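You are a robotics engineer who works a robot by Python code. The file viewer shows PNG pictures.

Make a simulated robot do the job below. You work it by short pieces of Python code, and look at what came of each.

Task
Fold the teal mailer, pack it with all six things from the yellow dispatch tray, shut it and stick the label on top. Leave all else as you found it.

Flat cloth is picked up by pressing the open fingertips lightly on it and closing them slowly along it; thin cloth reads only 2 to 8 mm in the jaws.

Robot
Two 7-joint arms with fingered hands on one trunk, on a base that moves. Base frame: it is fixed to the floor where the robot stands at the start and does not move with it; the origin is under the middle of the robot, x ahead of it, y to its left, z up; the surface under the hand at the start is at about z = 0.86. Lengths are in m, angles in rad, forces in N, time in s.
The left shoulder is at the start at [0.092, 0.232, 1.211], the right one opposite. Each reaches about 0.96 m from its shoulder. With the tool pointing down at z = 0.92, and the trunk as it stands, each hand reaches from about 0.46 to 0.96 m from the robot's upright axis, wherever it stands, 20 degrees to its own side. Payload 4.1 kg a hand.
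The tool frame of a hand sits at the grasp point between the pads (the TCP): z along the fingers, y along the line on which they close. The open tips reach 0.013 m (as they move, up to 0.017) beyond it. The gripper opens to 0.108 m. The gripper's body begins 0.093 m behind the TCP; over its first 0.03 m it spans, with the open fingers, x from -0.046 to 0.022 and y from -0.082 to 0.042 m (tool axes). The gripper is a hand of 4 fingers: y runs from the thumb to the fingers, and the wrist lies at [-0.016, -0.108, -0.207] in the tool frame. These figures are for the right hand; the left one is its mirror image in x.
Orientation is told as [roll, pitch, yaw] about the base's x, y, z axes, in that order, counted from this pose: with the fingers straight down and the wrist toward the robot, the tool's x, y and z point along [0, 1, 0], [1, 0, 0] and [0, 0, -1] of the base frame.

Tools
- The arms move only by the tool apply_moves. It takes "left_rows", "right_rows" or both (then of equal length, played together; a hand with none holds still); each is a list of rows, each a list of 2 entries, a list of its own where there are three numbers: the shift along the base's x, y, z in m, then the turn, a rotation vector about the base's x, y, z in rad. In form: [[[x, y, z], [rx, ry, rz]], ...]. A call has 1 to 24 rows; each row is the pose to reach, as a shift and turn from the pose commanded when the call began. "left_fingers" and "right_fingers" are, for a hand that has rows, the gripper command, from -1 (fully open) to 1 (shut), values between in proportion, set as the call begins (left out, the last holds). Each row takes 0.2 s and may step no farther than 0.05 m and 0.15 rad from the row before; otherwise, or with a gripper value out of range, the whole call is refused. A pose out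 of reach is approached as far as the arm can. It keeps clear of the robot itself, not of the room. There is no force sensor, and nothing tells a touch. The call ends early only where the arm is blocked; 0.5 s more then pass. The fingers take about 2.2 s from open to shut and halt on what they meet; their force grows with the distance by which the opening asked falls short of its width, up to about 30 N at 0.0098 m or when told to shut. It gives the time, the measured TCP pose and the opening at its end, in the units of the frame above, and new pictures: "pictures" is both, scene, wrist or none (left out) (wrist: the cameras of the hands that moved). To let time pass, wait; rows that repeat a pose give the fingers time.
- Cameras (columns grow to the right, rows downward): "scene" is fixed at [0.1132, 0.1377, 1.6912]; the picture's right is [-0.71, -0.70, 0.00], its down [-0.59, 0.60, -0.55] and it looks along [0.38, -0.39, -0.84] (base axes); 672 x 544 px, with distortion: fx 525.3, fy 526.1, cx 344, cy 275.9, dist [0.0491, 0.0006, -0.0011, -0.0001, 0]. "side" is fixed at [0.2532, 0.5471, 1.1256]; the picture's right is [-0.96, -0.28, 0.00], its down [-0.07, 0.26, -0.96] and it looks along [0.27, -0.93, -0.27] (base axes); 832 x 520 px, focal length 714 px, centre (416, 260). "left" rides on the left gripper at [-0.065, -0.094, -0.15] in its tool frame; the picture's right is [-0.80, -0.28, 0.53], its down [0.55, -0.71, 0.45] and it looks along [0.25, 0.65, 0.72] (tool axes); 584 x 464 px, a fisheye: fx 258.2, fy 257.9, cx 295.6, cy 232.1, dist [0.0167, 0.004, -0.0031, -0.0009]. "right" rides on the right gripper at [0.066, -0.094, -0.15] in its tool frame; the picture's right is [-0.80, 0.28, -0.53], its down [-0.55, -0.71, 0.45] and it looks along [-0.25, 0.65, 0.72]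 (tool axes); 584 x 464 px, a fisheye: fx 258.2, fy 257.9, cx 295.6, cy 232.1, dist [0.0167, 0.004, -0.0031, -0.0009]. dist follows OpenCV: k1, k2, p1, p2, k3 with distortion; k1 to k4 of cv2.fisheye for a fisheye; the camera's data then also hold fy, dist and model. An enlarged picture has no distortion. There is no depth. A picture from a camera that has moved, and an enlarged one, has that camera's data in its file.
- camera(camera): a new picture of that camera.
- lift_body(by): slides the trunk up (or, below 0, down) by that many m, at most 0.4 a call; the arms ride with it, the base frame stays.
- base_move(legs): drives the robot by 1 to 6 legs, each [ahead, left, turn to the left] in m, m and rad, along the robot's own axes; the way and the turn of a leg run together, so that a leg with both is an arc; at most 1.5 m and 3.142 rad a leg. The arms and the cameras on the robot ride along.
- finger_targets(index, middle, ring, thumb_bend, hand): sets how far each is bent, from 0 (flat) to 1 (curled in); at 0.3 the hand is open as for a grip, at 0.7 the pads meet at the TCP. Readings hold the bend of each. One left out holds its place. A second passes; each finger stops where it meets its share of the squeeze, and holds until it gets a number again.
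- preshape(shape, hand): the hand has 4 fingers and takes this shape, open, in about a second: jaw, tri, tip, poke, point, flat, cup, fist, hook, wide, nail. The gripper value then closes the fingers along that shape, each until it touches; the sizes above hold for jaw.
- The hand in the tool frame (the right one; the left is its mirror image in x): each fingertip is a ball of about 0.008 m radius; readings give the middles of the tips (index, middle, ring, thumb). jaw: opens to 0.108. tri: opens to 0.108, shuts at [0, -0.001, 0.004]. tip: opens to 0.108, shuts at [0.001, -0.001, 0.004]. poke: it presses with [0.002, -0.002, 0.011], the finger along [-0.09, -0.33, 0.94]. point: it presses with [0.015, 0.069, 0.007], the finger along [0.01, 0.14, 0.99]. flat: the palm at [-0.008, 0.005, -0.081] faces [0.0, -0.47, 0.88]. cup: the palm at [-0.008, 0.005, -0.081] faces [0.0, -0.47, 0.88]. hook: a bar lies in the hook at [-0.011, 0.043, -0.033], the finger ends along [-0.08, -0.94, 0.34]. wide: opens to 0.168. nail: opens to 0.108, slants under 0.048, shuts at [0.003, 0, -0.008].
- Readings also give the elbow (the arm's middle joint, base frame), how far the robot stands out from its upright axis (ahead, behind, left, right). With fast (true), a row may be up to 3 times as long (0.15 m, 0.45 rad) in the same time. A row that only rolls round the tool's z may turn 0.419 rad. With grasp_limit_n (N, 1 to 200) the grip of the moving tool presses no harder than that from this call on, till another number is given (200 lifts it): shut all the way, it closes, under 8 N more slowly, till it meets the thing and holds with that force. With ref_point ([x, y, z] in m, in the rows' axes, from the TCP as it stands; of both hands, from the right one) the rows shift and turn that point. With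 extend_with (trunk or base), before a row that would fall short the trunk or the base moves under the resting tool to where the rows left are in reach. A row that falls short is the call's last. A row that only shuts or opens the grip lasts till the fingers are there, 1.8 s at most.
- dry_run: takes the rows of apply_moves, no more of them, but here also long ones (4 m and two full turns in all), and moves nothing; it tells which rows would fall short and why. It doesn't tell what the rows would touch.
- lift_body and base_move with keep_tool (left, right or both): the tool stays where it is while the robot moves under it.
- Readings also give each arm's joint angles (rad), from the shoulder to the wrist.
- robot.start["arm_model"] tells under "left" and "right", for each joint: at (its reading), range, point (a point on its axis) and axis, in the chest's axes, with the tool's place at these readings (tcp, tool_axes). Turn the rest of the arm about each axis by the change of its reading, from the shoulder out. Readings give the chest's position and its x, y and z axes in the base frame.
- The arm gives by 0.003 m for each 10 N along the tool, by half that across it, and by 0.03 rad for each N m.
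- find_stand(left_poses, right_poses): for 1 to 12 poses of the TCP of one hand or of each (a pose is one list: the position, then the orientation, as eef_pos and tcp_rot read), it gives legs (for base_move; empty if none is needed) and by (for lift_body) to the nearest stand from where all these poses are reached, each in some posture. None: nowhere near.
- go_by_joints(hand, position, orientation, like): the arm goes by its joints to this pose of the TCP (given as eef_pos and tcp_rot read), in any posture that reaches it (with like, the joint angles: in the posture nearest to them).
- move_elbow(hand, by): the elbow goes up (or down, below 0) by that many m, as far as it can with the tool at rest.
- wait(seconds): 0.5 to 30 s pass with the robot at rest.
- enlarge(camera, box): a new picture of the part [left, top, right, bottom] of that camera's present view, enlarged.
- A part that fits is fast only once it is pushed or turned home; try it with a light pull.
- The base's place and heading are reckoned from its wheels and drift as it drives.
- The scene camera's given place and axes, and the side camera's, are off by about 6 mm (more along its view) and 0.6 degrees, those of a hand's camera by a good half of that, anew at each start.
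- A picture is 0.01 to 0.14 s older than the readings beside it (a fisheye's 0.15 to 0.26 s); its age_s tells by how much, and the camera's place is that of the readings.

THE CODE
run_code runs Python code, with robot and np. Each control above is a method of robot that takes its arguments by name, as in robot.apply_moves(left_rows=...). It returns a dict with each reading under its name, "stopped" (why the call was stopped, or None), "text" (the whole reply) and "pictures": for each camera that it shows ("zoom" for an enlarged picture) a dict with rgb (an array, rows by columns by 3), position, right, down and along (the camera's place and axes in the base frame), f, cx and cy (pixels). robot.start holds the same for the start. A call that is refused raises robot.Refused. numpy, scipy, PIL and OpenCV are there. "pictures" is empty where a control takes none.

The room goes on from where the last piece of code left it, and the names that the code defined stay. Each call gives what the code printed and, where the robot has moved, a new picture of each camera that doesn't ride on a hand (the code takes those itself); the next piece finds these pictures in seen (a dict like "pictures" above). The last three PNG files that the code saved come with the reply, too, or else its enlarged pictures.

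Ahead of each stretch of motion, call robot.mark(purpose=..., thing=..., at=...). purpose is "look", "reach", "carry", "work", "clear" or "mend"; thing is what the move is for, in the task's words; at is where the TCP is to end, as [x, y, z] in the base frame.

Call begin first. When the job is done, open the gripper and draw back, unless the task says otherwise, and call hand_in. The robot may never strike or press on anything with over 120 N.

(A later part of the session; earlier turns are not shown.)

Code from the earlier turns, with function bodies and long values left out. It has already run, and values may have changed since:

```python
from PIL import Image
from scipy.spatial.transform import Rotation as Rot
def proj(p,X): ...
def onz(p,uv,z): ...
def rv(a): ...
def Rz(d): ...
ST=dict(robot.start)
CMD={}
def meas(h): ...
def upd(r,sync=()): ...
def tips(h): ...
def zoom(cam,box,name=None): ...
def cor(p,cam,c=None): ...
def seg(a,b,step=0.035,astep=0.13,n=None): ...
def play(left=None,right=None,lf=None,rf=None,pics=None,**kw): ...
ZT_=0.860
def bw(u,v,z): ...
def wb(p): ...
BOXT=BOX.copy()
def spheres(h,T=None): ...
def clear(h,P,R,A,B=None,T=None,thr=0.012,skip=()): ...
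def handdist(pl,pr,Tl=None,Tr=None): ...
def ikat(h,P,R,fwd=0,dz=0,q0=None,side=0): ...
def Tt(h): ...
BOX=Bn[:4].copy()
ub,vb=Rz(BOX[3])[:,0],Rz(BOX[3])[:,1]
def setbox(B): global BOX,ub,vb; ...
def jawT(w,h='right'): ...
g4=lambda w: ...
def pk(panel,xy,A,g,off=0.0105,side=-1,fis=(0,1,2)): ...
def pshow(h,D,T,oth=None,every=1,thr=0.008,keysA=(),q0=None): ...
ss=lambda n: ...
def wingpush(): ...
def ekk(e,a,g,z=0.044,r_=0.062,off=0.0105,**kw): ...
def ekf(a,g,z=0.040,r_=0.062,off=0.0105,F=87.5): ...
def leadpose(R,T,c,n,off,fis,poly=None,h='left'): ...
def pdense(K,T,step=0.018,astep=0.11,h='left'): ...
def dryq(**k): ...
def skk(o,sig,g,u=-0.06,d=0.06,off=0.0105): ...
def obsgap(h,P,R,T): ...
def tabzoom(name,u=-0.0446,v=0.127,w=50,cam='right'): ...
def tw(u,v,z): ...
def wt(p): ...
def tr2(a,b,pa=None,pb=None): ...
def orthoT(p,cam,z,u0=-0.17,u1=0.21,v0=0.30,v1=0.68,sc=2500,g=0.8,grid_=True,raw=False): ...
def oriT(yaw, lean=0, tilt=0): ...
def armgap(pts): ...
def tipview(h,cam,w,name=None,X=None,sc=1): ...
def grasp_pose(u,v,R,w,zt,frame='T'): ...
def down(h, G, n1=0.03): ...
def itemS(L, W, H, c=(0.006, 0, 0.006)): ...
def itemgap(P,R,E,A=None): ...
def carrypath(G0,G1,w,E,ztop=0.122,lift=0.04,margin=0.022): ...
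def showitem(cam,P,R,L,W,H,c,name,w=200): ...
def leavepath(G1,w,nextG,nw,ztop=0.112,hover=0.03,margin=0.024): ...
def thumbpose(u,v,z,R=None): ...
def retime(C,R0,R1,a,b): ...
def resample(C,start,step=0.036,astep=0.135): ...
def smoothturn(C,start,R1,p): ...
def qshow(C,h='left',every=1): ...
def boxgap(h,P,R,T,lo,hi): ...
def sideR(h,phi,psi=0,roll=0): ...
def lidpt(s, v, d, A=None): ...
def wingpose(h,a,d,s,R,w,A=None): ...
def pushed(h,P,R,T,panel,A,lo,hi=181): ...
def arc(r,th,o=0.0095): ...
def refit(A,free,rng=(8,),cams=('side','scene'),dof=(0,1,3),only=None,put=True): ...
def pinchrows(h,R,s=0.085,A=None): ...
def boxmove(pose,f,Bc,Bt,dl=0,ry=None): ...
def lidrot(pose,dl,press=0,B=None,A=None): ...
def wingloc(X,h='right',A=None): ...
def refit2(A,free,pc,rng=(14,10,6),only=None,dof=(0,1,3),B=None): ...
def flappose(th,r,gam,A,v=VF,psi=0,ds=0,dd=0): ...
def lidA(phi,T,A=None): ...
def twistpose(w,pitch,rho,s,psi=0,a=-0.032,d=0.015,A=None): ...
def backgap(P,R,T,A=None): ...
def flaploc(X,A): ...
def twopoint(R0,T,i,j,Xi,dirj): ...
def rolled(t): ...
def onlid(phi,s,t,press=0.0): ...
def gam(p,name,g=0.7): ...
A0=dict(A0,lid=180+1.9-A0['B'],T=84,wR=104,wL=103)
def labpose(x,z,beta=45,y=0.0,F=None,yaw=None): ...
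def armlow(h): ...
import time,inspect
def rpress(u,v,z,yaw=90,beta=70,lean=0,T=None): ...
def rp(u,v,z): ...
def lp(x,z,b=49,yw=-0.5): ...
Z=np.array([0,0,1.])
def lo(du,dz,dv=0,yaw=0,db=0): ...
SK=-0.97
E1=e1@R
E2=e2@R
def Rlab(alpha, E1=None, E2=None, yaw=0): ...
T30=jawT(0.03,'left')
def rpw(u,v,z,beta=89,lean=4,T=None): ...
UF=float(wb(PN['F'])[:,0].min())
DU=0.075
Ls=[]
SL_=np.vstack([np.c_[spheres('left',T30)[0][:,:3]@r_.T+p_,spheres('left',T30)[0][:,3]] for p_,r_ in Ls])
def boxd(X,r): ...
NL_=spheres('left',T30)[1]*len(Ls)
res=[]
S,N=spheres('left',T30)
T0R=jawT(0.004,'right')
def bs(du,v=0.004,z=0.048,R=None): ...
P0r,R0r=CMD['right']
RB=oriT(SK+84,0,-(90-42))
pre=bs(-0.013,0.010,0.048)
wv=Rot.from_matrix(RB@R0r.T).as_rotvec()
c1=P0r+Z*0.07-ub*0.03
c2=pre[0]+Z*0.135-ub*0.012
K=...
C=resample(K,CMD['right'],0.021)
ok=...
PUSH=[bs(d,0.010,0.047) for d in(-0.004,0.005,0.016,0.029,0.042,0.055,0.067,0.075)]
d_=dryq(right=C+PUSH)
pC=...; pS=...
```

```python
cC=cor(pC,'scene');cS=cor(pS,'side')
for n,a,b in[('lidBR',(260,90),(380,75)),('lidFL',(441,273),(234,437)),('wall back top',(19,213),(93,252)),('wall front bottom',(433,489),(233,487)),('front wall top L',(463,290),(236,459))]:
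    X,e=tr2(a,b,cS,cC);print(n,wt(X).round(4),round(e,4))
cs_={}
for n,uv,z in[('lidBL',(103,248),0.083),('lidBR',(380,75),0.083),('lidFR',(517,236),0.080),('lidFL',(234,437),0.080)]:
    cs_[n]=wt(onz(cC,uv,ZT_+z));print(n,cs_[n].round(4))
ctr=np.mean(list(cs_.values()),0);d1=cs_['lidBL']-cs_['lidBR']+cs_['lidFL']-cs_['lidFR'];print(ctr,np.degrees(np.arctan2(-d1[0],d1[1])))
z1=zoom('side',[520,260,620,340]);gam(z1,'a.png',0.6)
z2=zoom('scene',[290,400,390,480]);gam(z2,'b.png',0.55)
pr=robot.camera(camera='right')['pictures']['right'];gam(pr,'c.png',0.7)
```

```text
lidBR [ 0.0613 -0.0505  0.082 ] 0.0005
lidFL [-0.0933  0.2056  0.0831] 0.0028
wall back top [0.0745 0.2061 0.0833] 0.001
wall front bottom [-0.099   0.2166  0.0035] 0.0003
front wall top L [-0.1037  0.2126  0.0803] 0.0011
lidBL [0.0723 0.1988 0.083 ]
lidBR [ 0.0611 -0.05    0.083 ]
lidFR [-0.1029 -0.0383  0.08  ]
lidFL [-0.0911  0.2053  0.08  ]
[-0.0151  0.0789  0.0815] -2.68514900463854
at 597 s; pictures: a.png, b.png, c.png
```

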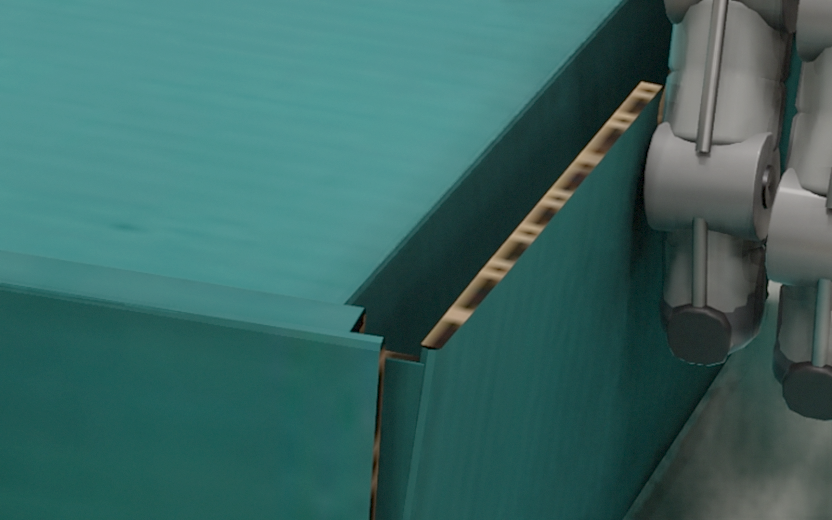

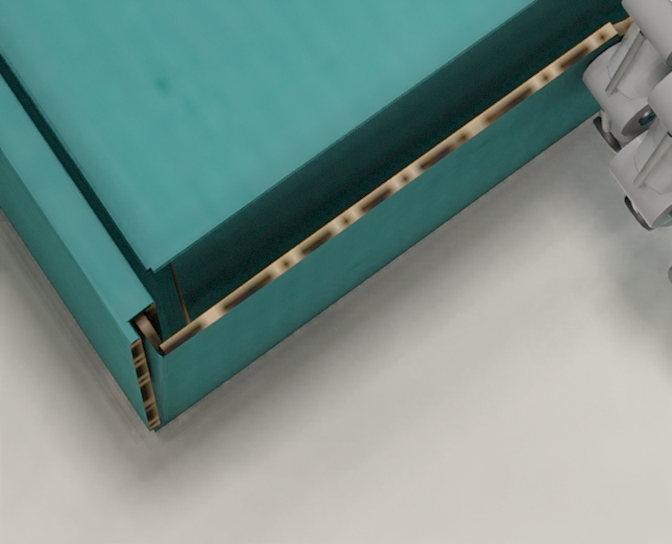

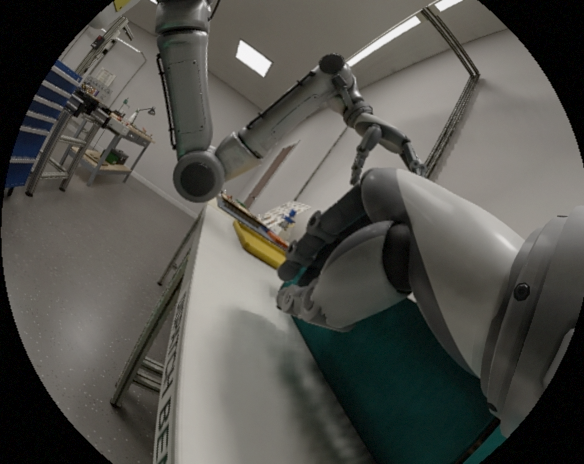

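```python
SK=-2.7;c_=tw(-0.0186,0.078,0);setbox([c_[0],c_[1],BOX[2],BOXT[3]+SK])
print(wb(tips('right')).round(4).tolist());S,N=spheres('right',Tt('right'));X=wb(S[:,:3]@meas('right')[1].T+meas('right')[0])
for n,x,s in zip(N,X,S):
    if n.startswith('ring'):print(n,x.round(3),s[3].round(3),round(x[0]+s[3],4))
def lth(u,z,Rr,T=T30,v=0): return bw(u,v,z)-Rr@T[3],Rr
Rmid=oriT(SK-5,0,-28)
for nm,Rr in(('skew62',Rlab(70,E1,E2)),('plain',oriT(SK,0,-28)),('skew95',Rlab(105,E1,E2)),('plain95',oriT(SK,0,5))):
    for u in(-0.045,-0.07):
        print(nm,u,[handdist(lth(u,0.094,Rr),(meas('right')[0]+vb*dv,meas('right')[1]),T30,Tt('right')) for dv in(0,-0.015)])
Rh=rv(Rot.from_matrix(Rlab(70,E1,E2)@oriT(SK,0,-30).T).as_rotvec()*0.5)@oriT(SK,0,-30)
hov=lth(0.0,0.208,Rh)
C=seg(CMD['left'],hov,0.03);print(len(C),dryq(left=C+seg(hov,lth(-0.045,0.094,Rh))+seg(lth(-0.045,0.094,Rh),lth(-0.07,0.094,Rlab(105,E1,E2)))));qshow(C,'left',2)
```

```text
[[-0.1393, 0.0181, 0.0451], [-0.1206, 0.0156, 0.046], [-0.1032, 0.0122, 0.0471], [-0.1323, 0.0031, 0.0311]]
ring1 [-0.102 -0.032  0.128] 0.011 -0.0914
ring1 [-0.102 -0.027  0.118] 0.011 -0.0919
ring1 [-0.103 -0.022  0.109] 0.01 -0.0923
ring1 [-0.103 -0.016  0.099] 0.01 -0.0928
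ring1 [-0.103 -0.011  0.089] 0.01 -0.0933
ring2 [-0.103 -0.011  0.089] 0.01 -0.0933
ring2 [-0.103 -0.007  0.082] 0.009 -0.0936
ring2 [-0.103 -0.002  0.074] 0.009 -0.0938
ring2 [-0.103  0.002  0.066] 0.009 -0.0941
ring3 [-0.103  0.002  0.066] 0.009 -0.0941
ring3 [-0.103  0.007  0.056] 0.008 -0.0952
ringT [-0.103  0.012  0.047] 0.008 -0.0952
skew62 -0.045 [('th1', 'ring1', np.float64(0.0)), ('th1', 'ring1', np.float64(0.013))]
skew62 -0.07 [('th1', 'mid1', np.float64(-0.004)), ('th2', 'mid1', np.float64(0.007))]
plain -0.045 [('th1', 'ring1', np.float64(0.013)), ('th2', 'ring1', np.float64(0.025))]
plain -0.07 [('th2', 'ring1', np.float64(0.0)), ('th2', 'ring1', np.float64(0.013))]
skew95 -0.045 [('th2', 'ring1', np.float64(0.028)), ('th2', 'ring1', np.float64(0.035))]
skew95 -0.07 [('th2', 'ring1', np.float64(0.008)), ('th2', 'ring1', np.float64(0.019))]
plain95 -0.045 [('th2', 'ring1', np.float64(0.03)), ('th2', 'ring1', np.float64(0.038))]
plain95 -0.07 [('th2', 'ring1', np.float64(0.01)), ('th2', 'ring1', np.float64(0.022))]
8 every row is in reach
0 [-0.     0.28   0.238] -32.0 [ 0.8   1.05 -0.61  2.37  0.73 -1.11  0.81] 0.0 [-0.31  0.66  0.23]
2 [-0.     0.221  0.233] -25.0 [ 1.15  1.06 -1.11  2.39  0.42 -1.2   1.28] 0.0 [-0.25  0.63  0.31]
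4 [-0.     0.162  0.229] -18.0 [ 1.36  0.87 -1.34  2.35  0.31 -1.47  1.52] 0.0 [-0.19  0.56  0.33]
6 [-0.     0.103  0.225] -12.0 [ 1.6   0.67 -1.57  2.26  0.37 -1.66  1.79] 0.0 [-0.15  0.46  0.39]
7 [-0.     0.074  0.223] -8.0 [ 1.74  0.56 -1.68  2.2   0.47 -1.7   1.95] 0.0 [-0.15  0.41  0.43]
at 599 s; pictures: scene, side
```

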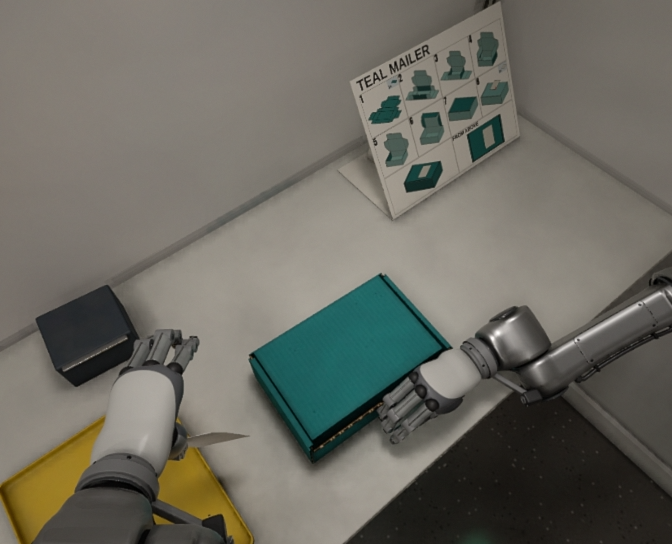

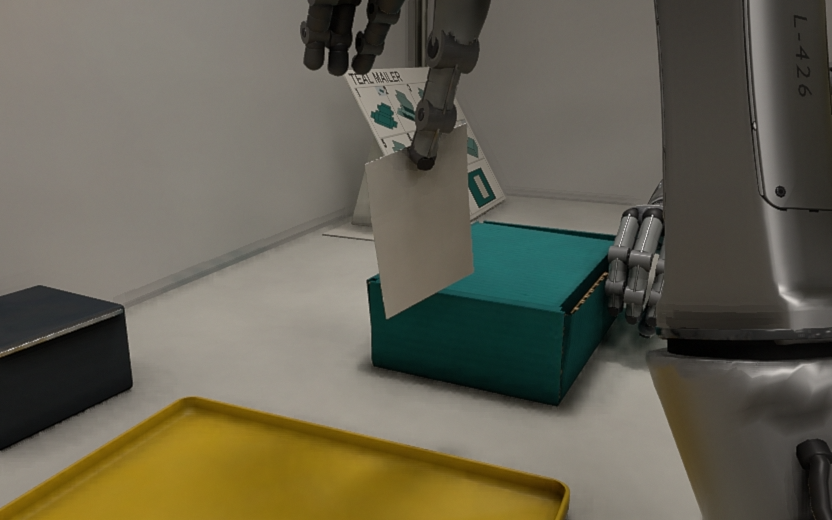

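```python
robot.mark(purpose='carry',thing='label',at=list(map(float,hov[0])))
r=play(left=C,lf=g4(0.03))
print(ST['left_opening'],armlow('left'),wb(tips('left')).round(4).tolist())
robot.wait(seconds=0.5)
pL=zoom('left',[215,215,415,415]);gam(pL,'a.png',0.7)
pS=zoom('side',[380,90,620,300]);gam(pS,'b.png',0.7)
pC=zoom('scene',[240,255,440,445]);gam(pC,'c.png',0.7)
```

```text
0.0604 ('elbow', array([-0.208,  0.33 ,  0.116]), 'j5', array([-0.196,  0.232,  0.165]), 'j6', array([-0.205,  0.084,  0.346]), 'j7', array([-0.154,  0.084,  0.326]), 'ax6', array([-0.38, -0.47, -0.8 ]), array([ 0.95,  0.1 , -0.9 ,  2.05, -0.25, -1.9 ,  0.87])) [[0.0327, -0.0164, 0.2257], [0.0385, 0.0021, 0.2302], [0.0328, 0.019, 0.2343], [-0.0146, 0.0027, 0.1971]]
at 604 s; pictures: scene, side, a.png, b.png, c.png
```

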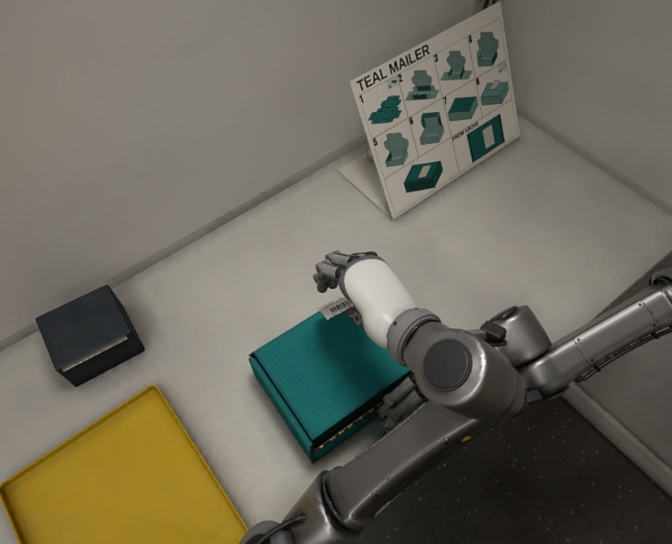

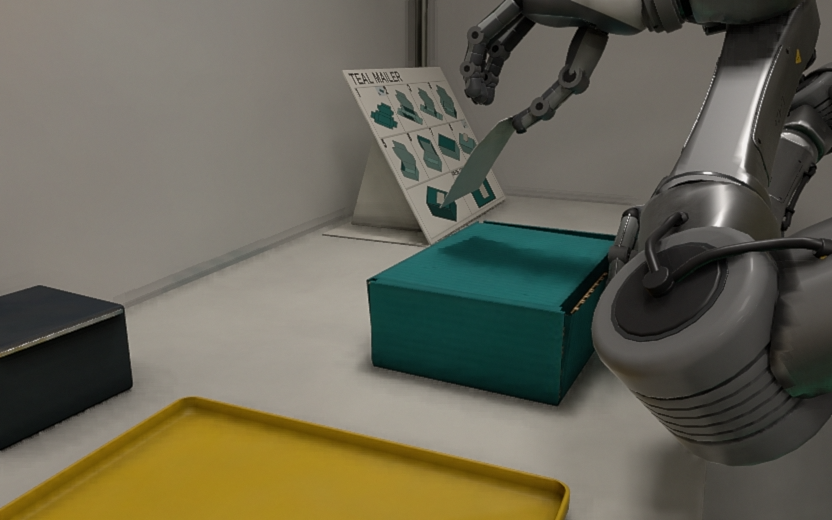

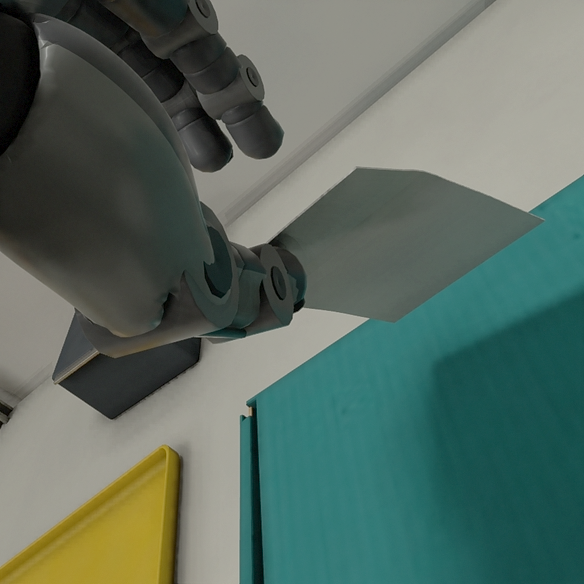

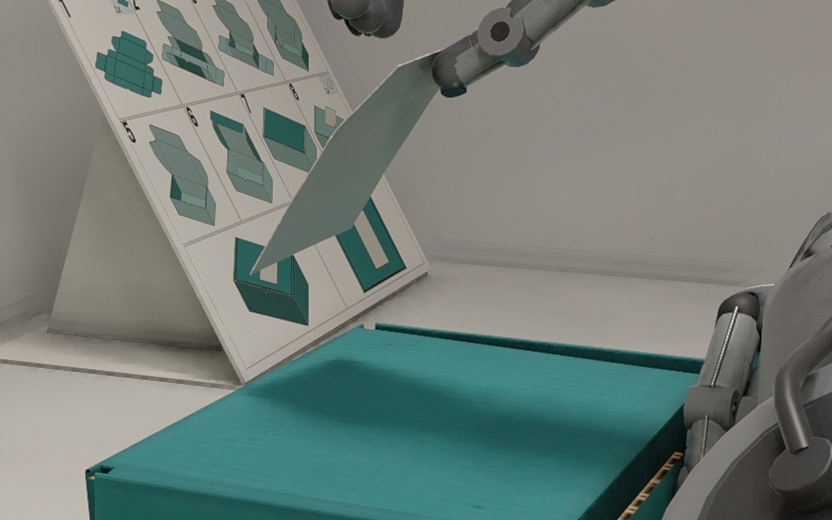

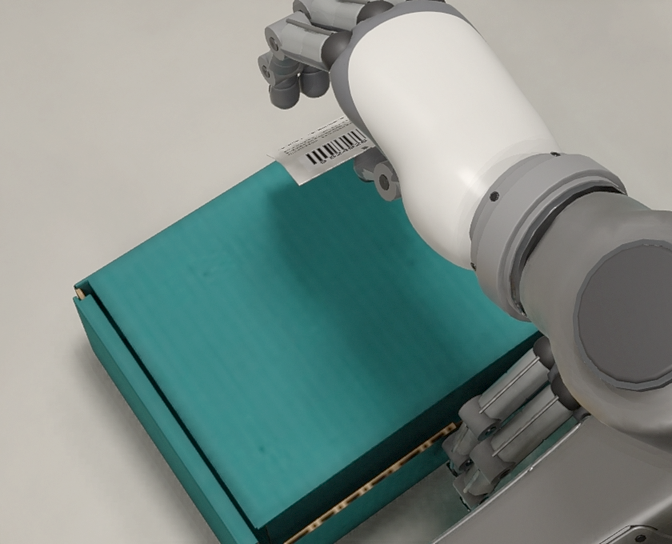

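```python
robot.mark(purpose='carry',thing='label (elbow up, clear of the table)',at=list(map(float,CMD['left'][0])))
r=upd(robot.move_elbow(hand='left',by=0.25));print(r['text'][:200])
print(ST['left_opening'],armlow('left'),wb(tips('left')).round(4).tolist(),Tt('left').tolist(),ST['left_bend'])
print((meas('left')[0]-CMD['left'][0]).round(4))
pL=zoom('left',[215,215,415,415]);gam(pL,'a.png',0.7)
pS=zoom('side',[380,90,620,300]);gam(pS,'b.png',0.7)
pC=zoom('scene',[240,255,440,445]);gam(pC,'c.png',0.7)
```

```text
time_s: 605.6
left_eef_pos: [0.3625, -0.1295, 1.0823]
left_tcp_rot: [0.165, -0.547, -0.276]
left_opening: 0.0305
left_shape: jaw
left_bend: [0.59, 0.59, 0.58, 0.58]
left_fingertips: [[-0.0093, 0.0226,
0.0305 ('elbow', array([-0.139,  0.418,  0.358]), 'j5', array([-0.147,  0.311,  0.334]), 'j6', array([-0.205,  0.085,  0.346]), 'j7', array([-0.153,  0.085,  0.327]), 'ax6', array([-0.29,  0.37, -0.88]), array([ 1.55,  0.52, -1.49,  2.19,  0.36, -1.83,  1.75])) [[0.0401, -0.0169, 0.2285], [0.0396, 0.0021, 0.2318], [0.039, 0.0185, 0.2374], [0.0004, -0.003, 0.2075]] [[-0.0093, 0.0226, 0.005], [0.01, 0.0223, 0.0041], [0.027, 0.0234, 0.001], [0.0012, -0.0232, 0.0034]] [0.59, 0.59, 0.58, 0.58]
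[-0.0005 -0.0029 -0.0003]
at 606 s; pictures: scene, side, a.png, b.png, c.png
```

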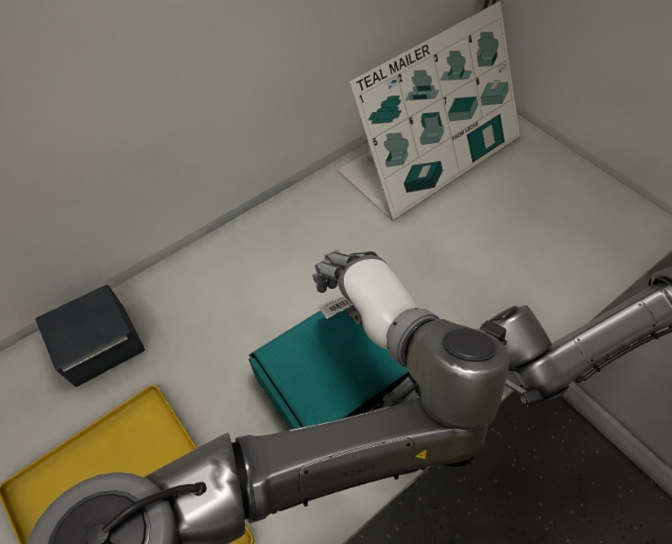

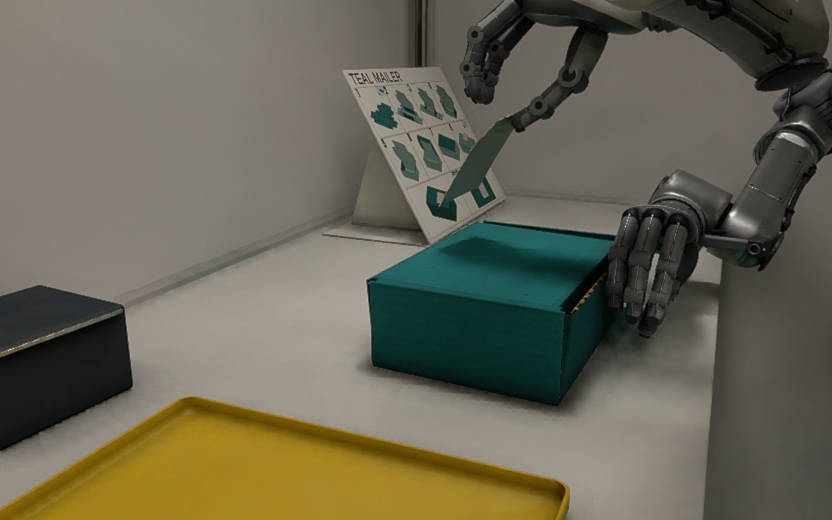

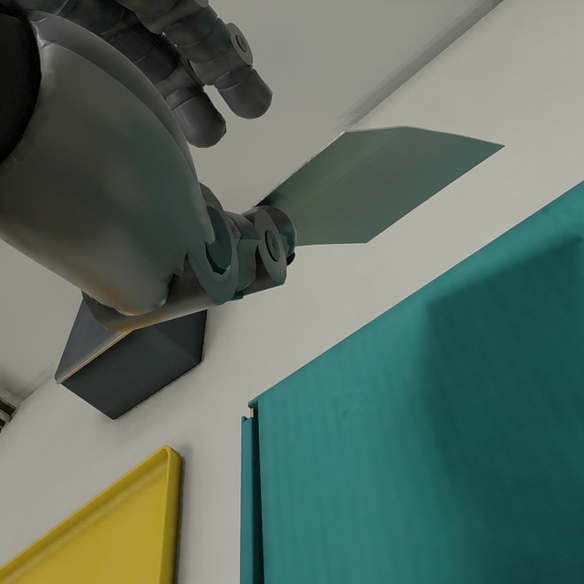

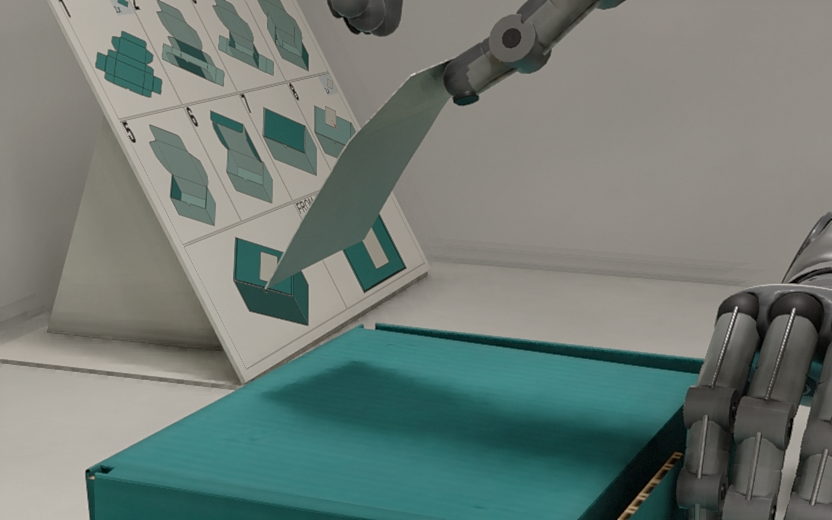

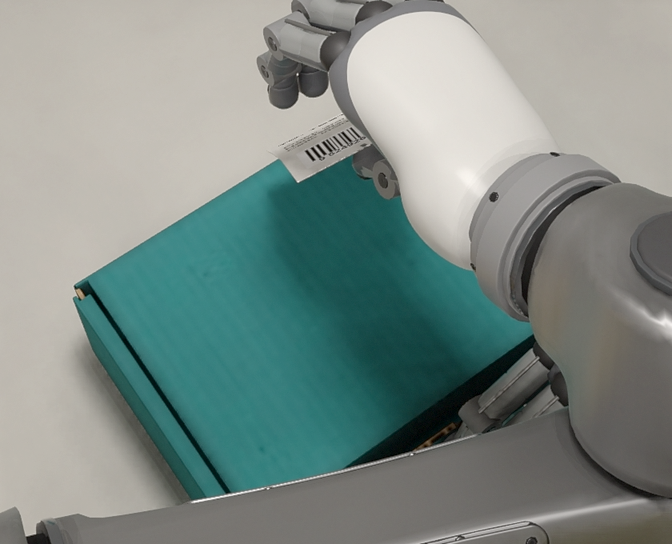

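```python
ims=[]
for k in range(4):
    r=robot.enlarge(camera='side',box=[420,90,580,220]);ims.append(r['pictures']['zoom']['rgb'][:, 100:732][::2,::2]);print(r.get('time_s'),r.get('left_opening'),r.get('left_bend'),r.get('left_fingertips',[0,0,0,0])[3],r['pictures']['zoom'].get('age_s'))
    time.sleep(0.15)
Image.fromarray((((np.vstack([np.hstack(ims[:2]),np.hstack(ims[2:])])/255.)**0.7)*255).astype(np.uint8)).save('a.png')
print(r['text'][:500])
```

```text
None None None 0 0.107
None None None 0 0.107
None None None 0 0.107
None None None 0 0.107
4.00 times; it has an f, cx and cy of its own
at 606 s; pictures: a.png
```

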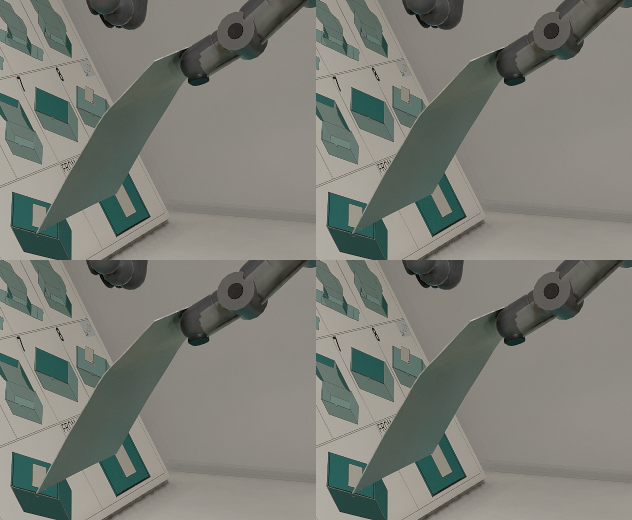

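```python
upd(robot.wait(seconds=0.5))
pL=zoom('left',[280,230,410,340]);gam(pL,'a.png',0.7)
pS=zoom('side',[400,100,580,215]);gam(pS,'b.png',0.7)
pC=zoom('scene',[300,280,380,345]);gam(pC,'c.png',0.7)
print(ST['left_opening'],wb(tips('left')).round(4).tolist(),(meas('left')[0]-CMD['left'][0]).round(4))
```

```text
0.0277 [[0.0408, -0.0163, 0.2304], [0.0403, 0.0028, 0.2336], [0.0399, 0.0192, 0.2391], [0.0002, -0.0012, 0.209]] [ 0.0003 -0.0023  0.0016]
at 607 s; pictures: scene, side, a.png, b.png, c.png
```

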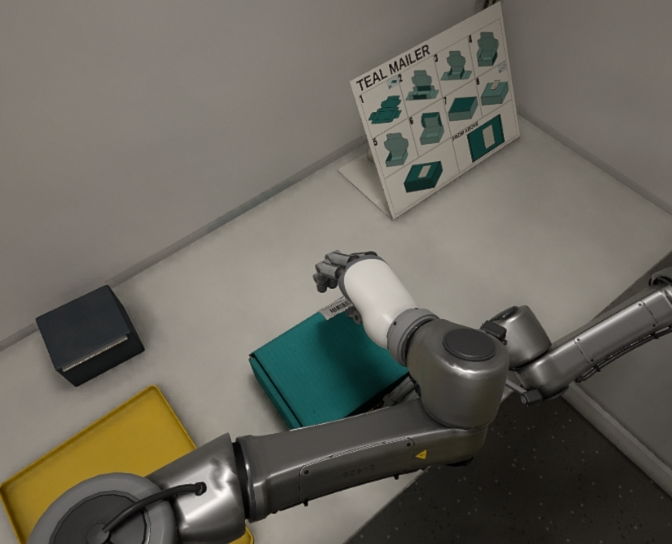

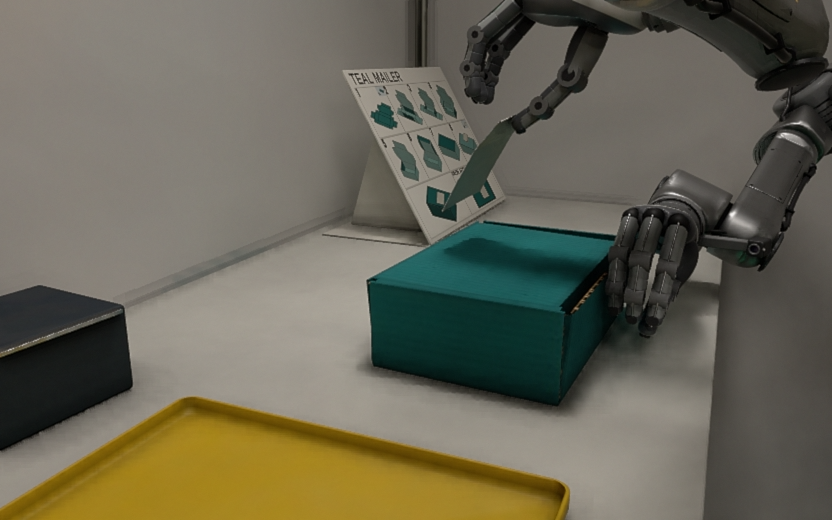

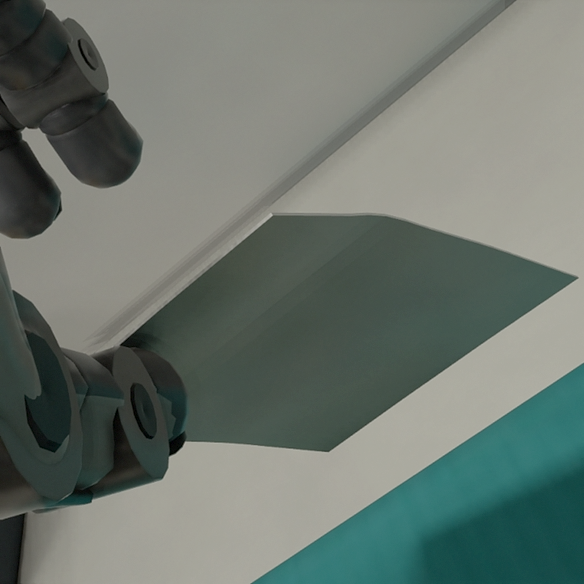

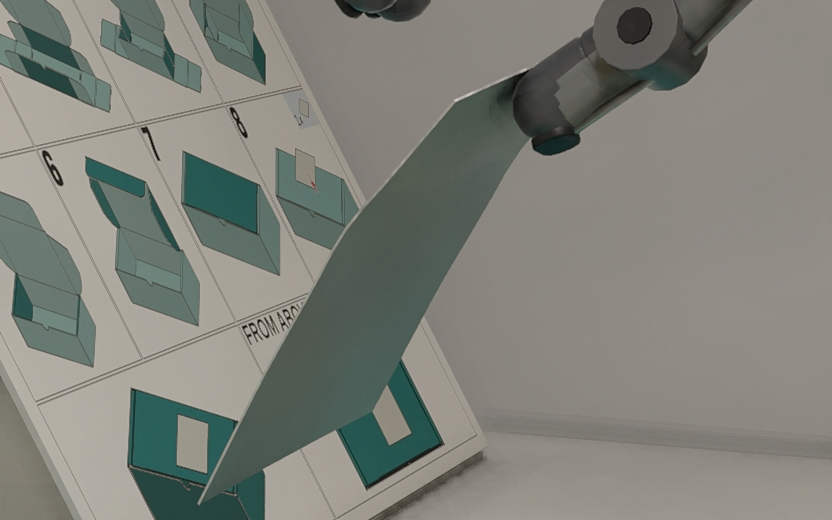

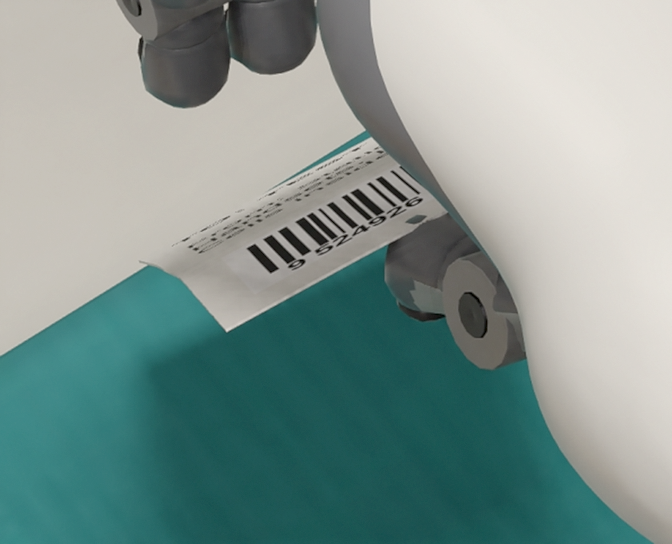

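```python
cL=cor(pL,'left');cS=cor(pS,'side');cC=cor(pC,'scene')
Q={}
for n,a,b,pa,pb in[('BL',(329,452),(198,504),cL,cS),('BL2',(139,262),(198,504),cC,cS),('BR',(580,278),(371,411),cL,cS),('TL',(226,331),(454,101),cC,cS),('KR',(378,214),(440,285),cL,cS)]:
    X,e=tr2(a,b,pa,pb);Q[n]=X;print(n,wb(X).round(4),round(e,4))
print(np.linalg.norm(Q['BL']-Q['BR']),np.linalg.norm(Q['BL']-Q['TL']))
e2=(Q['BL']-Q['BR']);e2/=np.linalg.norm(e2);print('width axis (box)',(e2@Rz(BOX[3])).round(3))
TRp_=Q['TL']-e2*0.076;print('TR predicted px',proj(cL,TRp_),'seen (273,213)')
z=zoom('side',[455,118,483,160]);gam(z,'a.png',0.7)
z=zoom('scene',[476,55,516,110]);gam(z,'b.png',0.7)
```

```text
BL [0.0704 0.0123 0.1206] 0.0021
BL2 [0.0702 0.0148 0.1221] 0.0005
BR [ 0.0594 -0.0622  0.13  ] 0.0022
TL [0.0074 0.0359 0.213 ] 0.0008
KR [ 0.0422 -0.0437  0.1719] 0.0177
0.07586574484231642 0.11423339310381757
width axis (box) [ 0.145  0.982 -0.123]
TR predicted px [[257.5667 225.4589]] seen (273,213)
at 607 s; pictures: a.png, b.png
```

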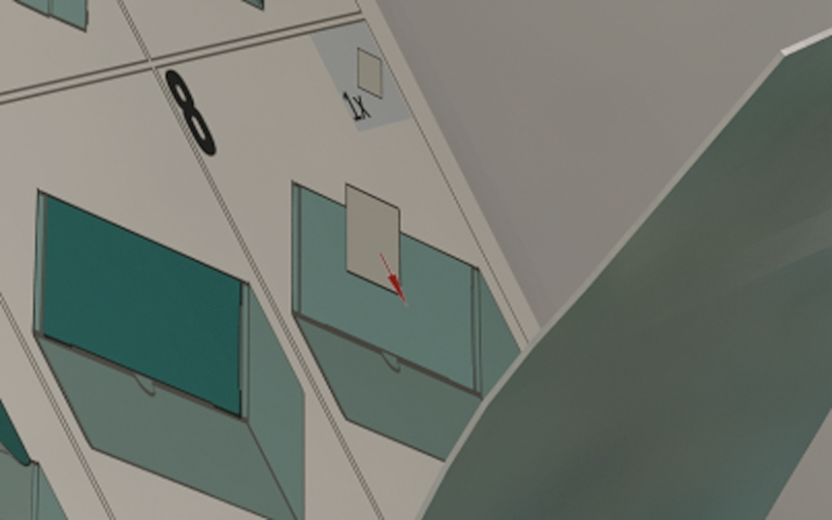

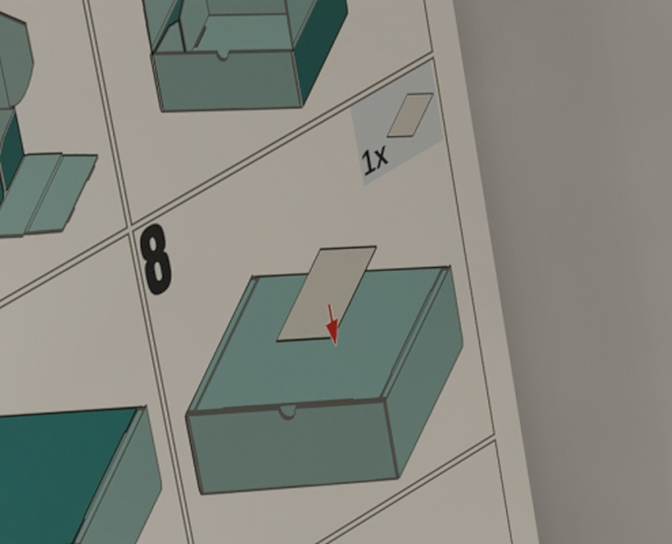

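```python
Pm,Rm=meas('left');TL3=Tt('left');thw=tips('left')[3]
# turn that takes the label's width axis to v
ax_=np.cross(e2,vb);Rfix=rv(ax_/np.linalg.norm(ax_)*np.arcsin(np.linalg.norm(ax_)))
Rsq=Rfix@Rm
fe=(Q['BL']+Q['BL2'])/4+Q['BR']/2
dfe=(Rfix@(fe-thw))@Rz(BOX[3]);dfr=(Rfix@(Q['TL']-e2*0.038-thw))@Rz(BOX[3]);print('far edge from thumb',dfe.round(4),'front edge',dfr.round(4),'tool z',(Rsq[:,2]@Rz(BOX[3])).round(2),'tool y',(Rsq[:,1]@Rz(BOX[3])).round(2))
def lt(u,z,db=0,v=0.0,yw=0):
    Rr=rv(Z*np.radians(yw))@rv(vb*np.radians(db))@Rsq;return bw(u,v,z)-Rr@TL3[3],Rr
TRn=Tt('right')
def bs2(v,z,yaw,beta=42,lean=0,du=0):
    Rr=oriT(SK+yaw,lean,-(90-beta));return bw(-0.0985+du,v,z)-Rr@TRn[2],Rr
for yaw,lean in((86,0),(76,0),(76,-6),(70,-4)):
    for v in(-0.008,-0.018):
        pr_=bs2(v,0.042,yaw,42,lean);X=wb(spheres('right',TRn)[0][:,:3]@pr_[1].T+pr_[0]);i=[k for k,n in enumerate(N) if n=='ring2'][1]
        print(yaw,lean,v,'ring2',X[i].round(3),[[float(handdist(lt(u,0.098,db),pr_,TL3,TRn)[2]) for u in(-0.043,-0.07)] for db in(0,10,20)],clear('right',*pr_,A0,T=TRn,thr=0.012)[-22:])
```

```text
far edge from thumb [ 0.0666 -0.003  -0.0849] front edge [ 0.0018 -0.001   0.0086] tool z [ 0.49  0.29 -0.82] tool y [ 0.86 -0.02  0.51]
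86 0 -0.008 ring2 [-0.098 -0.027  0.076] [[0.015, 0.011], [0.022, 0.016], [0.029, 0.018]] 2 F/ring3:3 oR/palm:12
86 0 -0.018 ring2 [-0.098 -0.037  0.076] [[0.024, 0.018], [0.03, 0.023], [0.036, 0.026]] :2 F/ring2:2 F/ring3:3
76 0 -0.008 ring2 [-0.101 -0.027  0.076] [[0.017, 0.009], [0.025, 0.016], [0.033, 0.02]] :5 F/ring2:5 F/ringT:5
76 0 -0.018 ring2 [-0.101 -0.037  0.076] [[0.025, 0.017], [0.032, 0.022], [0.039, 0.026]] :5 F/ring2:5 F/ringT:5
76 -6 -0.008 ring2 [-0.105 -0.026  0.076] [[0.019, 0.012], [0.028, 0.018], [0.037, 0.021]] :5 F/ring3:6 F/ring2:6
76 -6 -0.018 ring2 [-0.105 -0.036  0.076] [[0.027, 0.018], [0.034, 0.026], [0.043, 0.029]] :5 F/ring3:6 F/ring2:6
70 -4 -0.008 ring2 [-0.105 -0.025  0.076] [[0.019, 0.009], [0.028, 0.017], [0.038, 0.021]] :5 F/ring3:6 F/ring2:7
70 -4 -0.018 ring2 [-0.105 -0.035  0.076] [[0.027, 0.016], [0.034, 0.024], [0.043, 0.028]] :5 F/ring3:6 F/ring2:7
at 607 s; pictures: none, as the robot has not moved
```

```python
UFAR=0.059
def thumb_for(gam_,db,slack=0,dz=0):
    a=np.radians(47+db);g=np.radians(gam_);L=0.0753-slack
    hu,hz=UFAR-L*np.cos(g),0.0825+L*np.sin(g)
    return hu-(0.0327*np.cos(a)+0.008*np.sin(a)),hz+(0.0327*np.sin(a)-0.008*np.cos(a))+dz
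top=lt(-0.0065,0.183,0,0.002)
LAY=seg(CMD['left'],top,0.03,0.075)+[lt(-0.007,0.172,0,0.002)]
for g_,db,sl,dz in[(60,0,0,0),(50,1,0.0005,0),(39,3,0.001,0),(28,5,0.001,0),(17,7,0.001,0),(8,9,0.0005,0),(0,10,0,-0.0015)]:
    u,z=thumb_for(g_,db,sl,dz);print(round(u,4),round(z,4));LAY.append(lt(u,z,db,0.002))
stop=bs2(-0.006,0.042,78,42,-3)
CR=seg(CMD['right'],bs2(0.002,0.045,82,42,-1.5,-0.003),n=2)+seg(bs2(0.002,0.045,82,42,-1.5,-0.003),stop,n=2)
d_=dryq(left=LAY,right=CR);print(len(LAY),d_,handdist(LAY[-1],stop,TL3,TRn),clear('right',*stop,A0,T=TRn,thr=0.012))
if 'every row' in d_:
    robot.mark(purpose='carry',thing='label',at=list(map(float,LAY[-1][0])))
    r=play(left=LAY,right=CR)
    print(ST['left_opening'],armlow('left'),wb(tips('left')).round(4).tolist(),(wb(meas('left')[0])-wb(CMD['left'][0])).round(4))
    pL=zoom('left',[250,220,430,380]);gam(pL,'a.png',0.7)
    pS=zoom('side',[420,170,660,330]);gam(pS,'b.png',0.7)
    pC=zoom('scene',[240,265,450,470]);gam(pC,'c.png',0.7)
```

```text
-0.0068 0.1662
-0.0169 0.1587
-0.0259 0.1492
-0.033 0.1382
-0.0377 0.126
-0.04 0.1155
-0.0408 0.1041
11 every row is in reach ('th1', 'ring1', np.float64(0.03)) F/ringT:5 F/ring2:5 F/ring3:5
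0.0277 ('elbow', array([-0.14 ,  0.344,  0.414]), 'j5', array([-0.155,  0.254,  0.353]), 'j6', array([-0.219,  0.045,  0.268]), 'j7', array([-0.172,  0.055,  0.241]), 'ax6', array([-0.37,  0.74, -0.56]), array([ 1.76,  0.38, -1.83,  2.16,  0.7 , -1.79,  2.12])) [[0.0024, -0.0084, 0.115], [0.0002, 0.0098, 0.121], [-0.0013, 0.0252, 0.1288], [-0.0416, 0.0022, 0.103]] [-0.0022  0.0011 -0.0012]
at 610 s; pictures: scene, side, a.png, b.png, c.png
```

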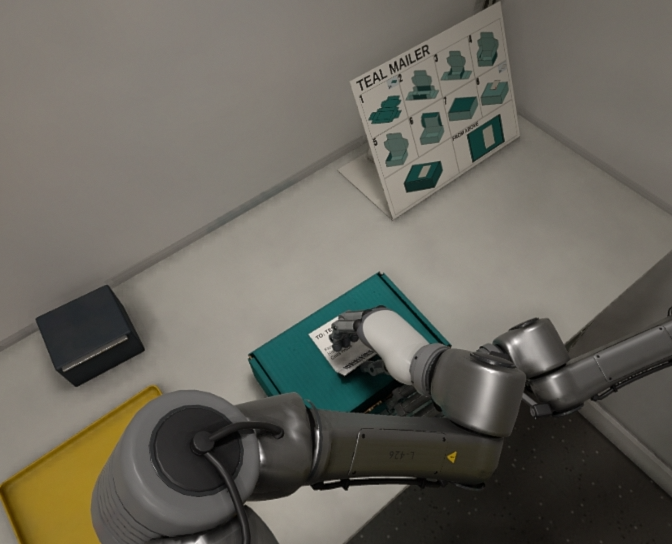

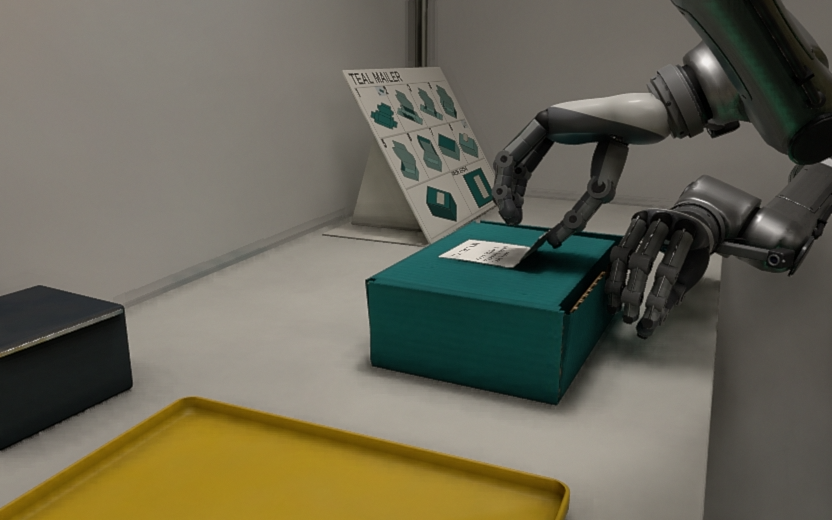

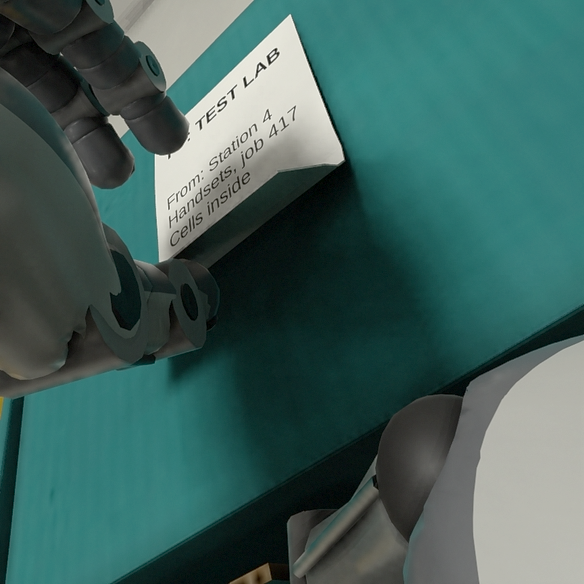

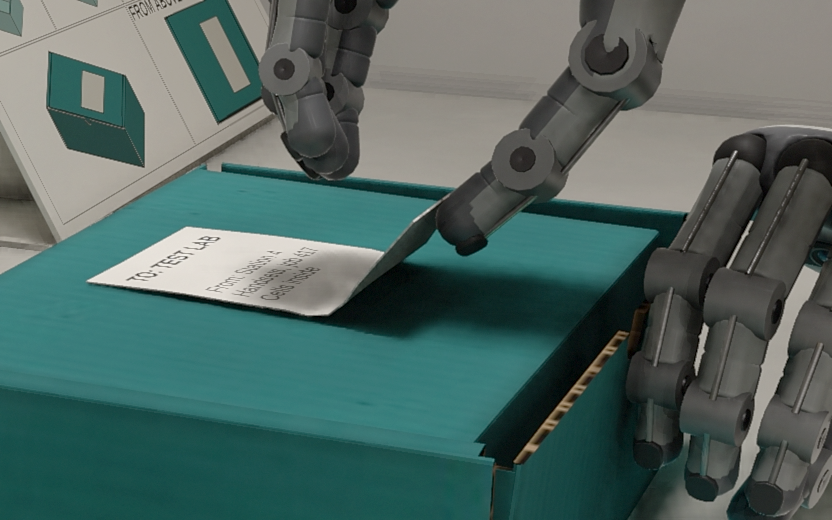

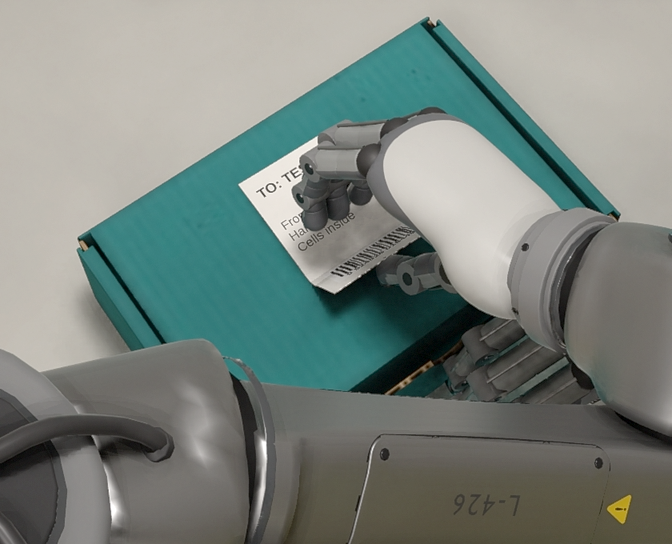

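```python
cL=cor(pL,'left');cS=cor(pS,'side');cC=cor(pC,'scene')
for n,a,b,pa,pb in[('FL',(238,184),(87,282),cC,cS),('FR',(291,14),(186,227),cL,cS),('KL',(313,285),(325,316),cC,cS),('KR',(344,162),(385,251),cL,cS),('lidBR',(427,19),(206,165),cC,cS)]:
    X,e=tr2(a,b,pa,pb);print(n,wb(X).round(4),round(e,4))
print('lidBL',wb(onz(cC,(89,234),ZT_+0.083)).round(4),'lidFL',wb(onz(cS,(478,443),ZT_+0.081)).round(4),'lidFR',wb(onz(cS,(659,231),ZT_+0.081)).round(4))
z=zoom('side',[435,228,555,288]);gam(z,'a.png',0.7)
print((wb(meas('right')[0])-wb(CMD['right'][0])).round(4),wb(tips('right')).round(4).tolist())
```

```text
FL [0.0628 0.0374 0.0824] 0.001
FR [ 0.0625 -0.0406  0.0818] 0.0007
KL [-0.0136  0.0385  0.082 ] 0.0023
KR [-0.0075 -0.0373  0.0809] 0.0046
lidBR [ 0.0898 -0.1259  0.0823] 0.0008
lidBL [0.0869 0.1257 0.083 ] lidFL [-0.0792  0.1202  0.081 ] lidFR [-0.0762 -0.1092  0.081 ]
[ 0.0006 -0.0003  0.0005] [[-0.1324, 0.0046, 0.0384], [-0.1143, -0.0003, 0.0402], [-0.0977, -0.0065, 0.0437], [-0.1269, -0.0114, 0.0249]]
at 610 s; pictures: a.png
```

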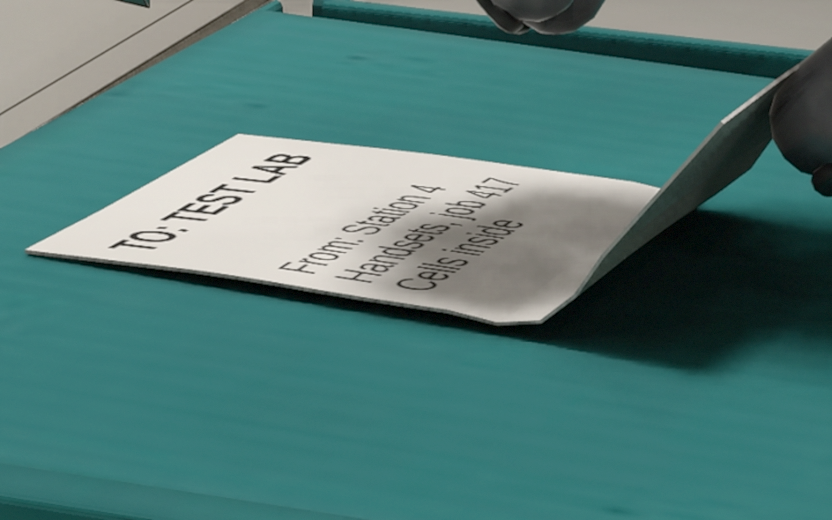

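```python
PULL=[lt(u,z,db,0.002) for u,z,db in[(-0.0445,0.101,11),(-0.049,0.098,12),(-0.0545,0.0955,13),(-0.060,0.0945,14)]]
print(dryq(left=PULL),handdist(PULL[-1],meas('right'),TL3,TRn),clear('left',*PULL[-1],A0,T=TL3,thr=0.012))
robot.mark(purpose='clear',thing='label (peel the thumb off it)',at=list(map(float,PULL[-1][0])))
r=play(left=PULL)
def rep():
    print('L',ST['left_opening'],wb(tips('left'))[3].round(4),'err',(wb(meas('left')[0])-wb(CMD['left'][0])).round(4),Tt('left')[3],'R err',(wb(meas('right')[0])-wb(CMD['right'][0])).round(4))
rep()
pL=zoom('left',[250,220,430,380]);gam(pL,'a.png',0.7)
pS=zoom('side',[420,170,660,330]);gam(pS,'b.png',0.7)
pC=zoom('scene',[240,265,450,470]);gam(pC,'c.png',0.7)
```

```text
every row is in reach ('th1', 'ring1', np.float64(0.019)) lid/thT:10
L 0.0287 [-0.0598  0.0007  0.0947] err [ 0.     -0.0001  0.0002] [ 0.001  -0.0241  0.0032] R err [ 0.0007 -0.      0.0005]
at 611 s; pictures: scene, side, a.png, b.png, c.png
```

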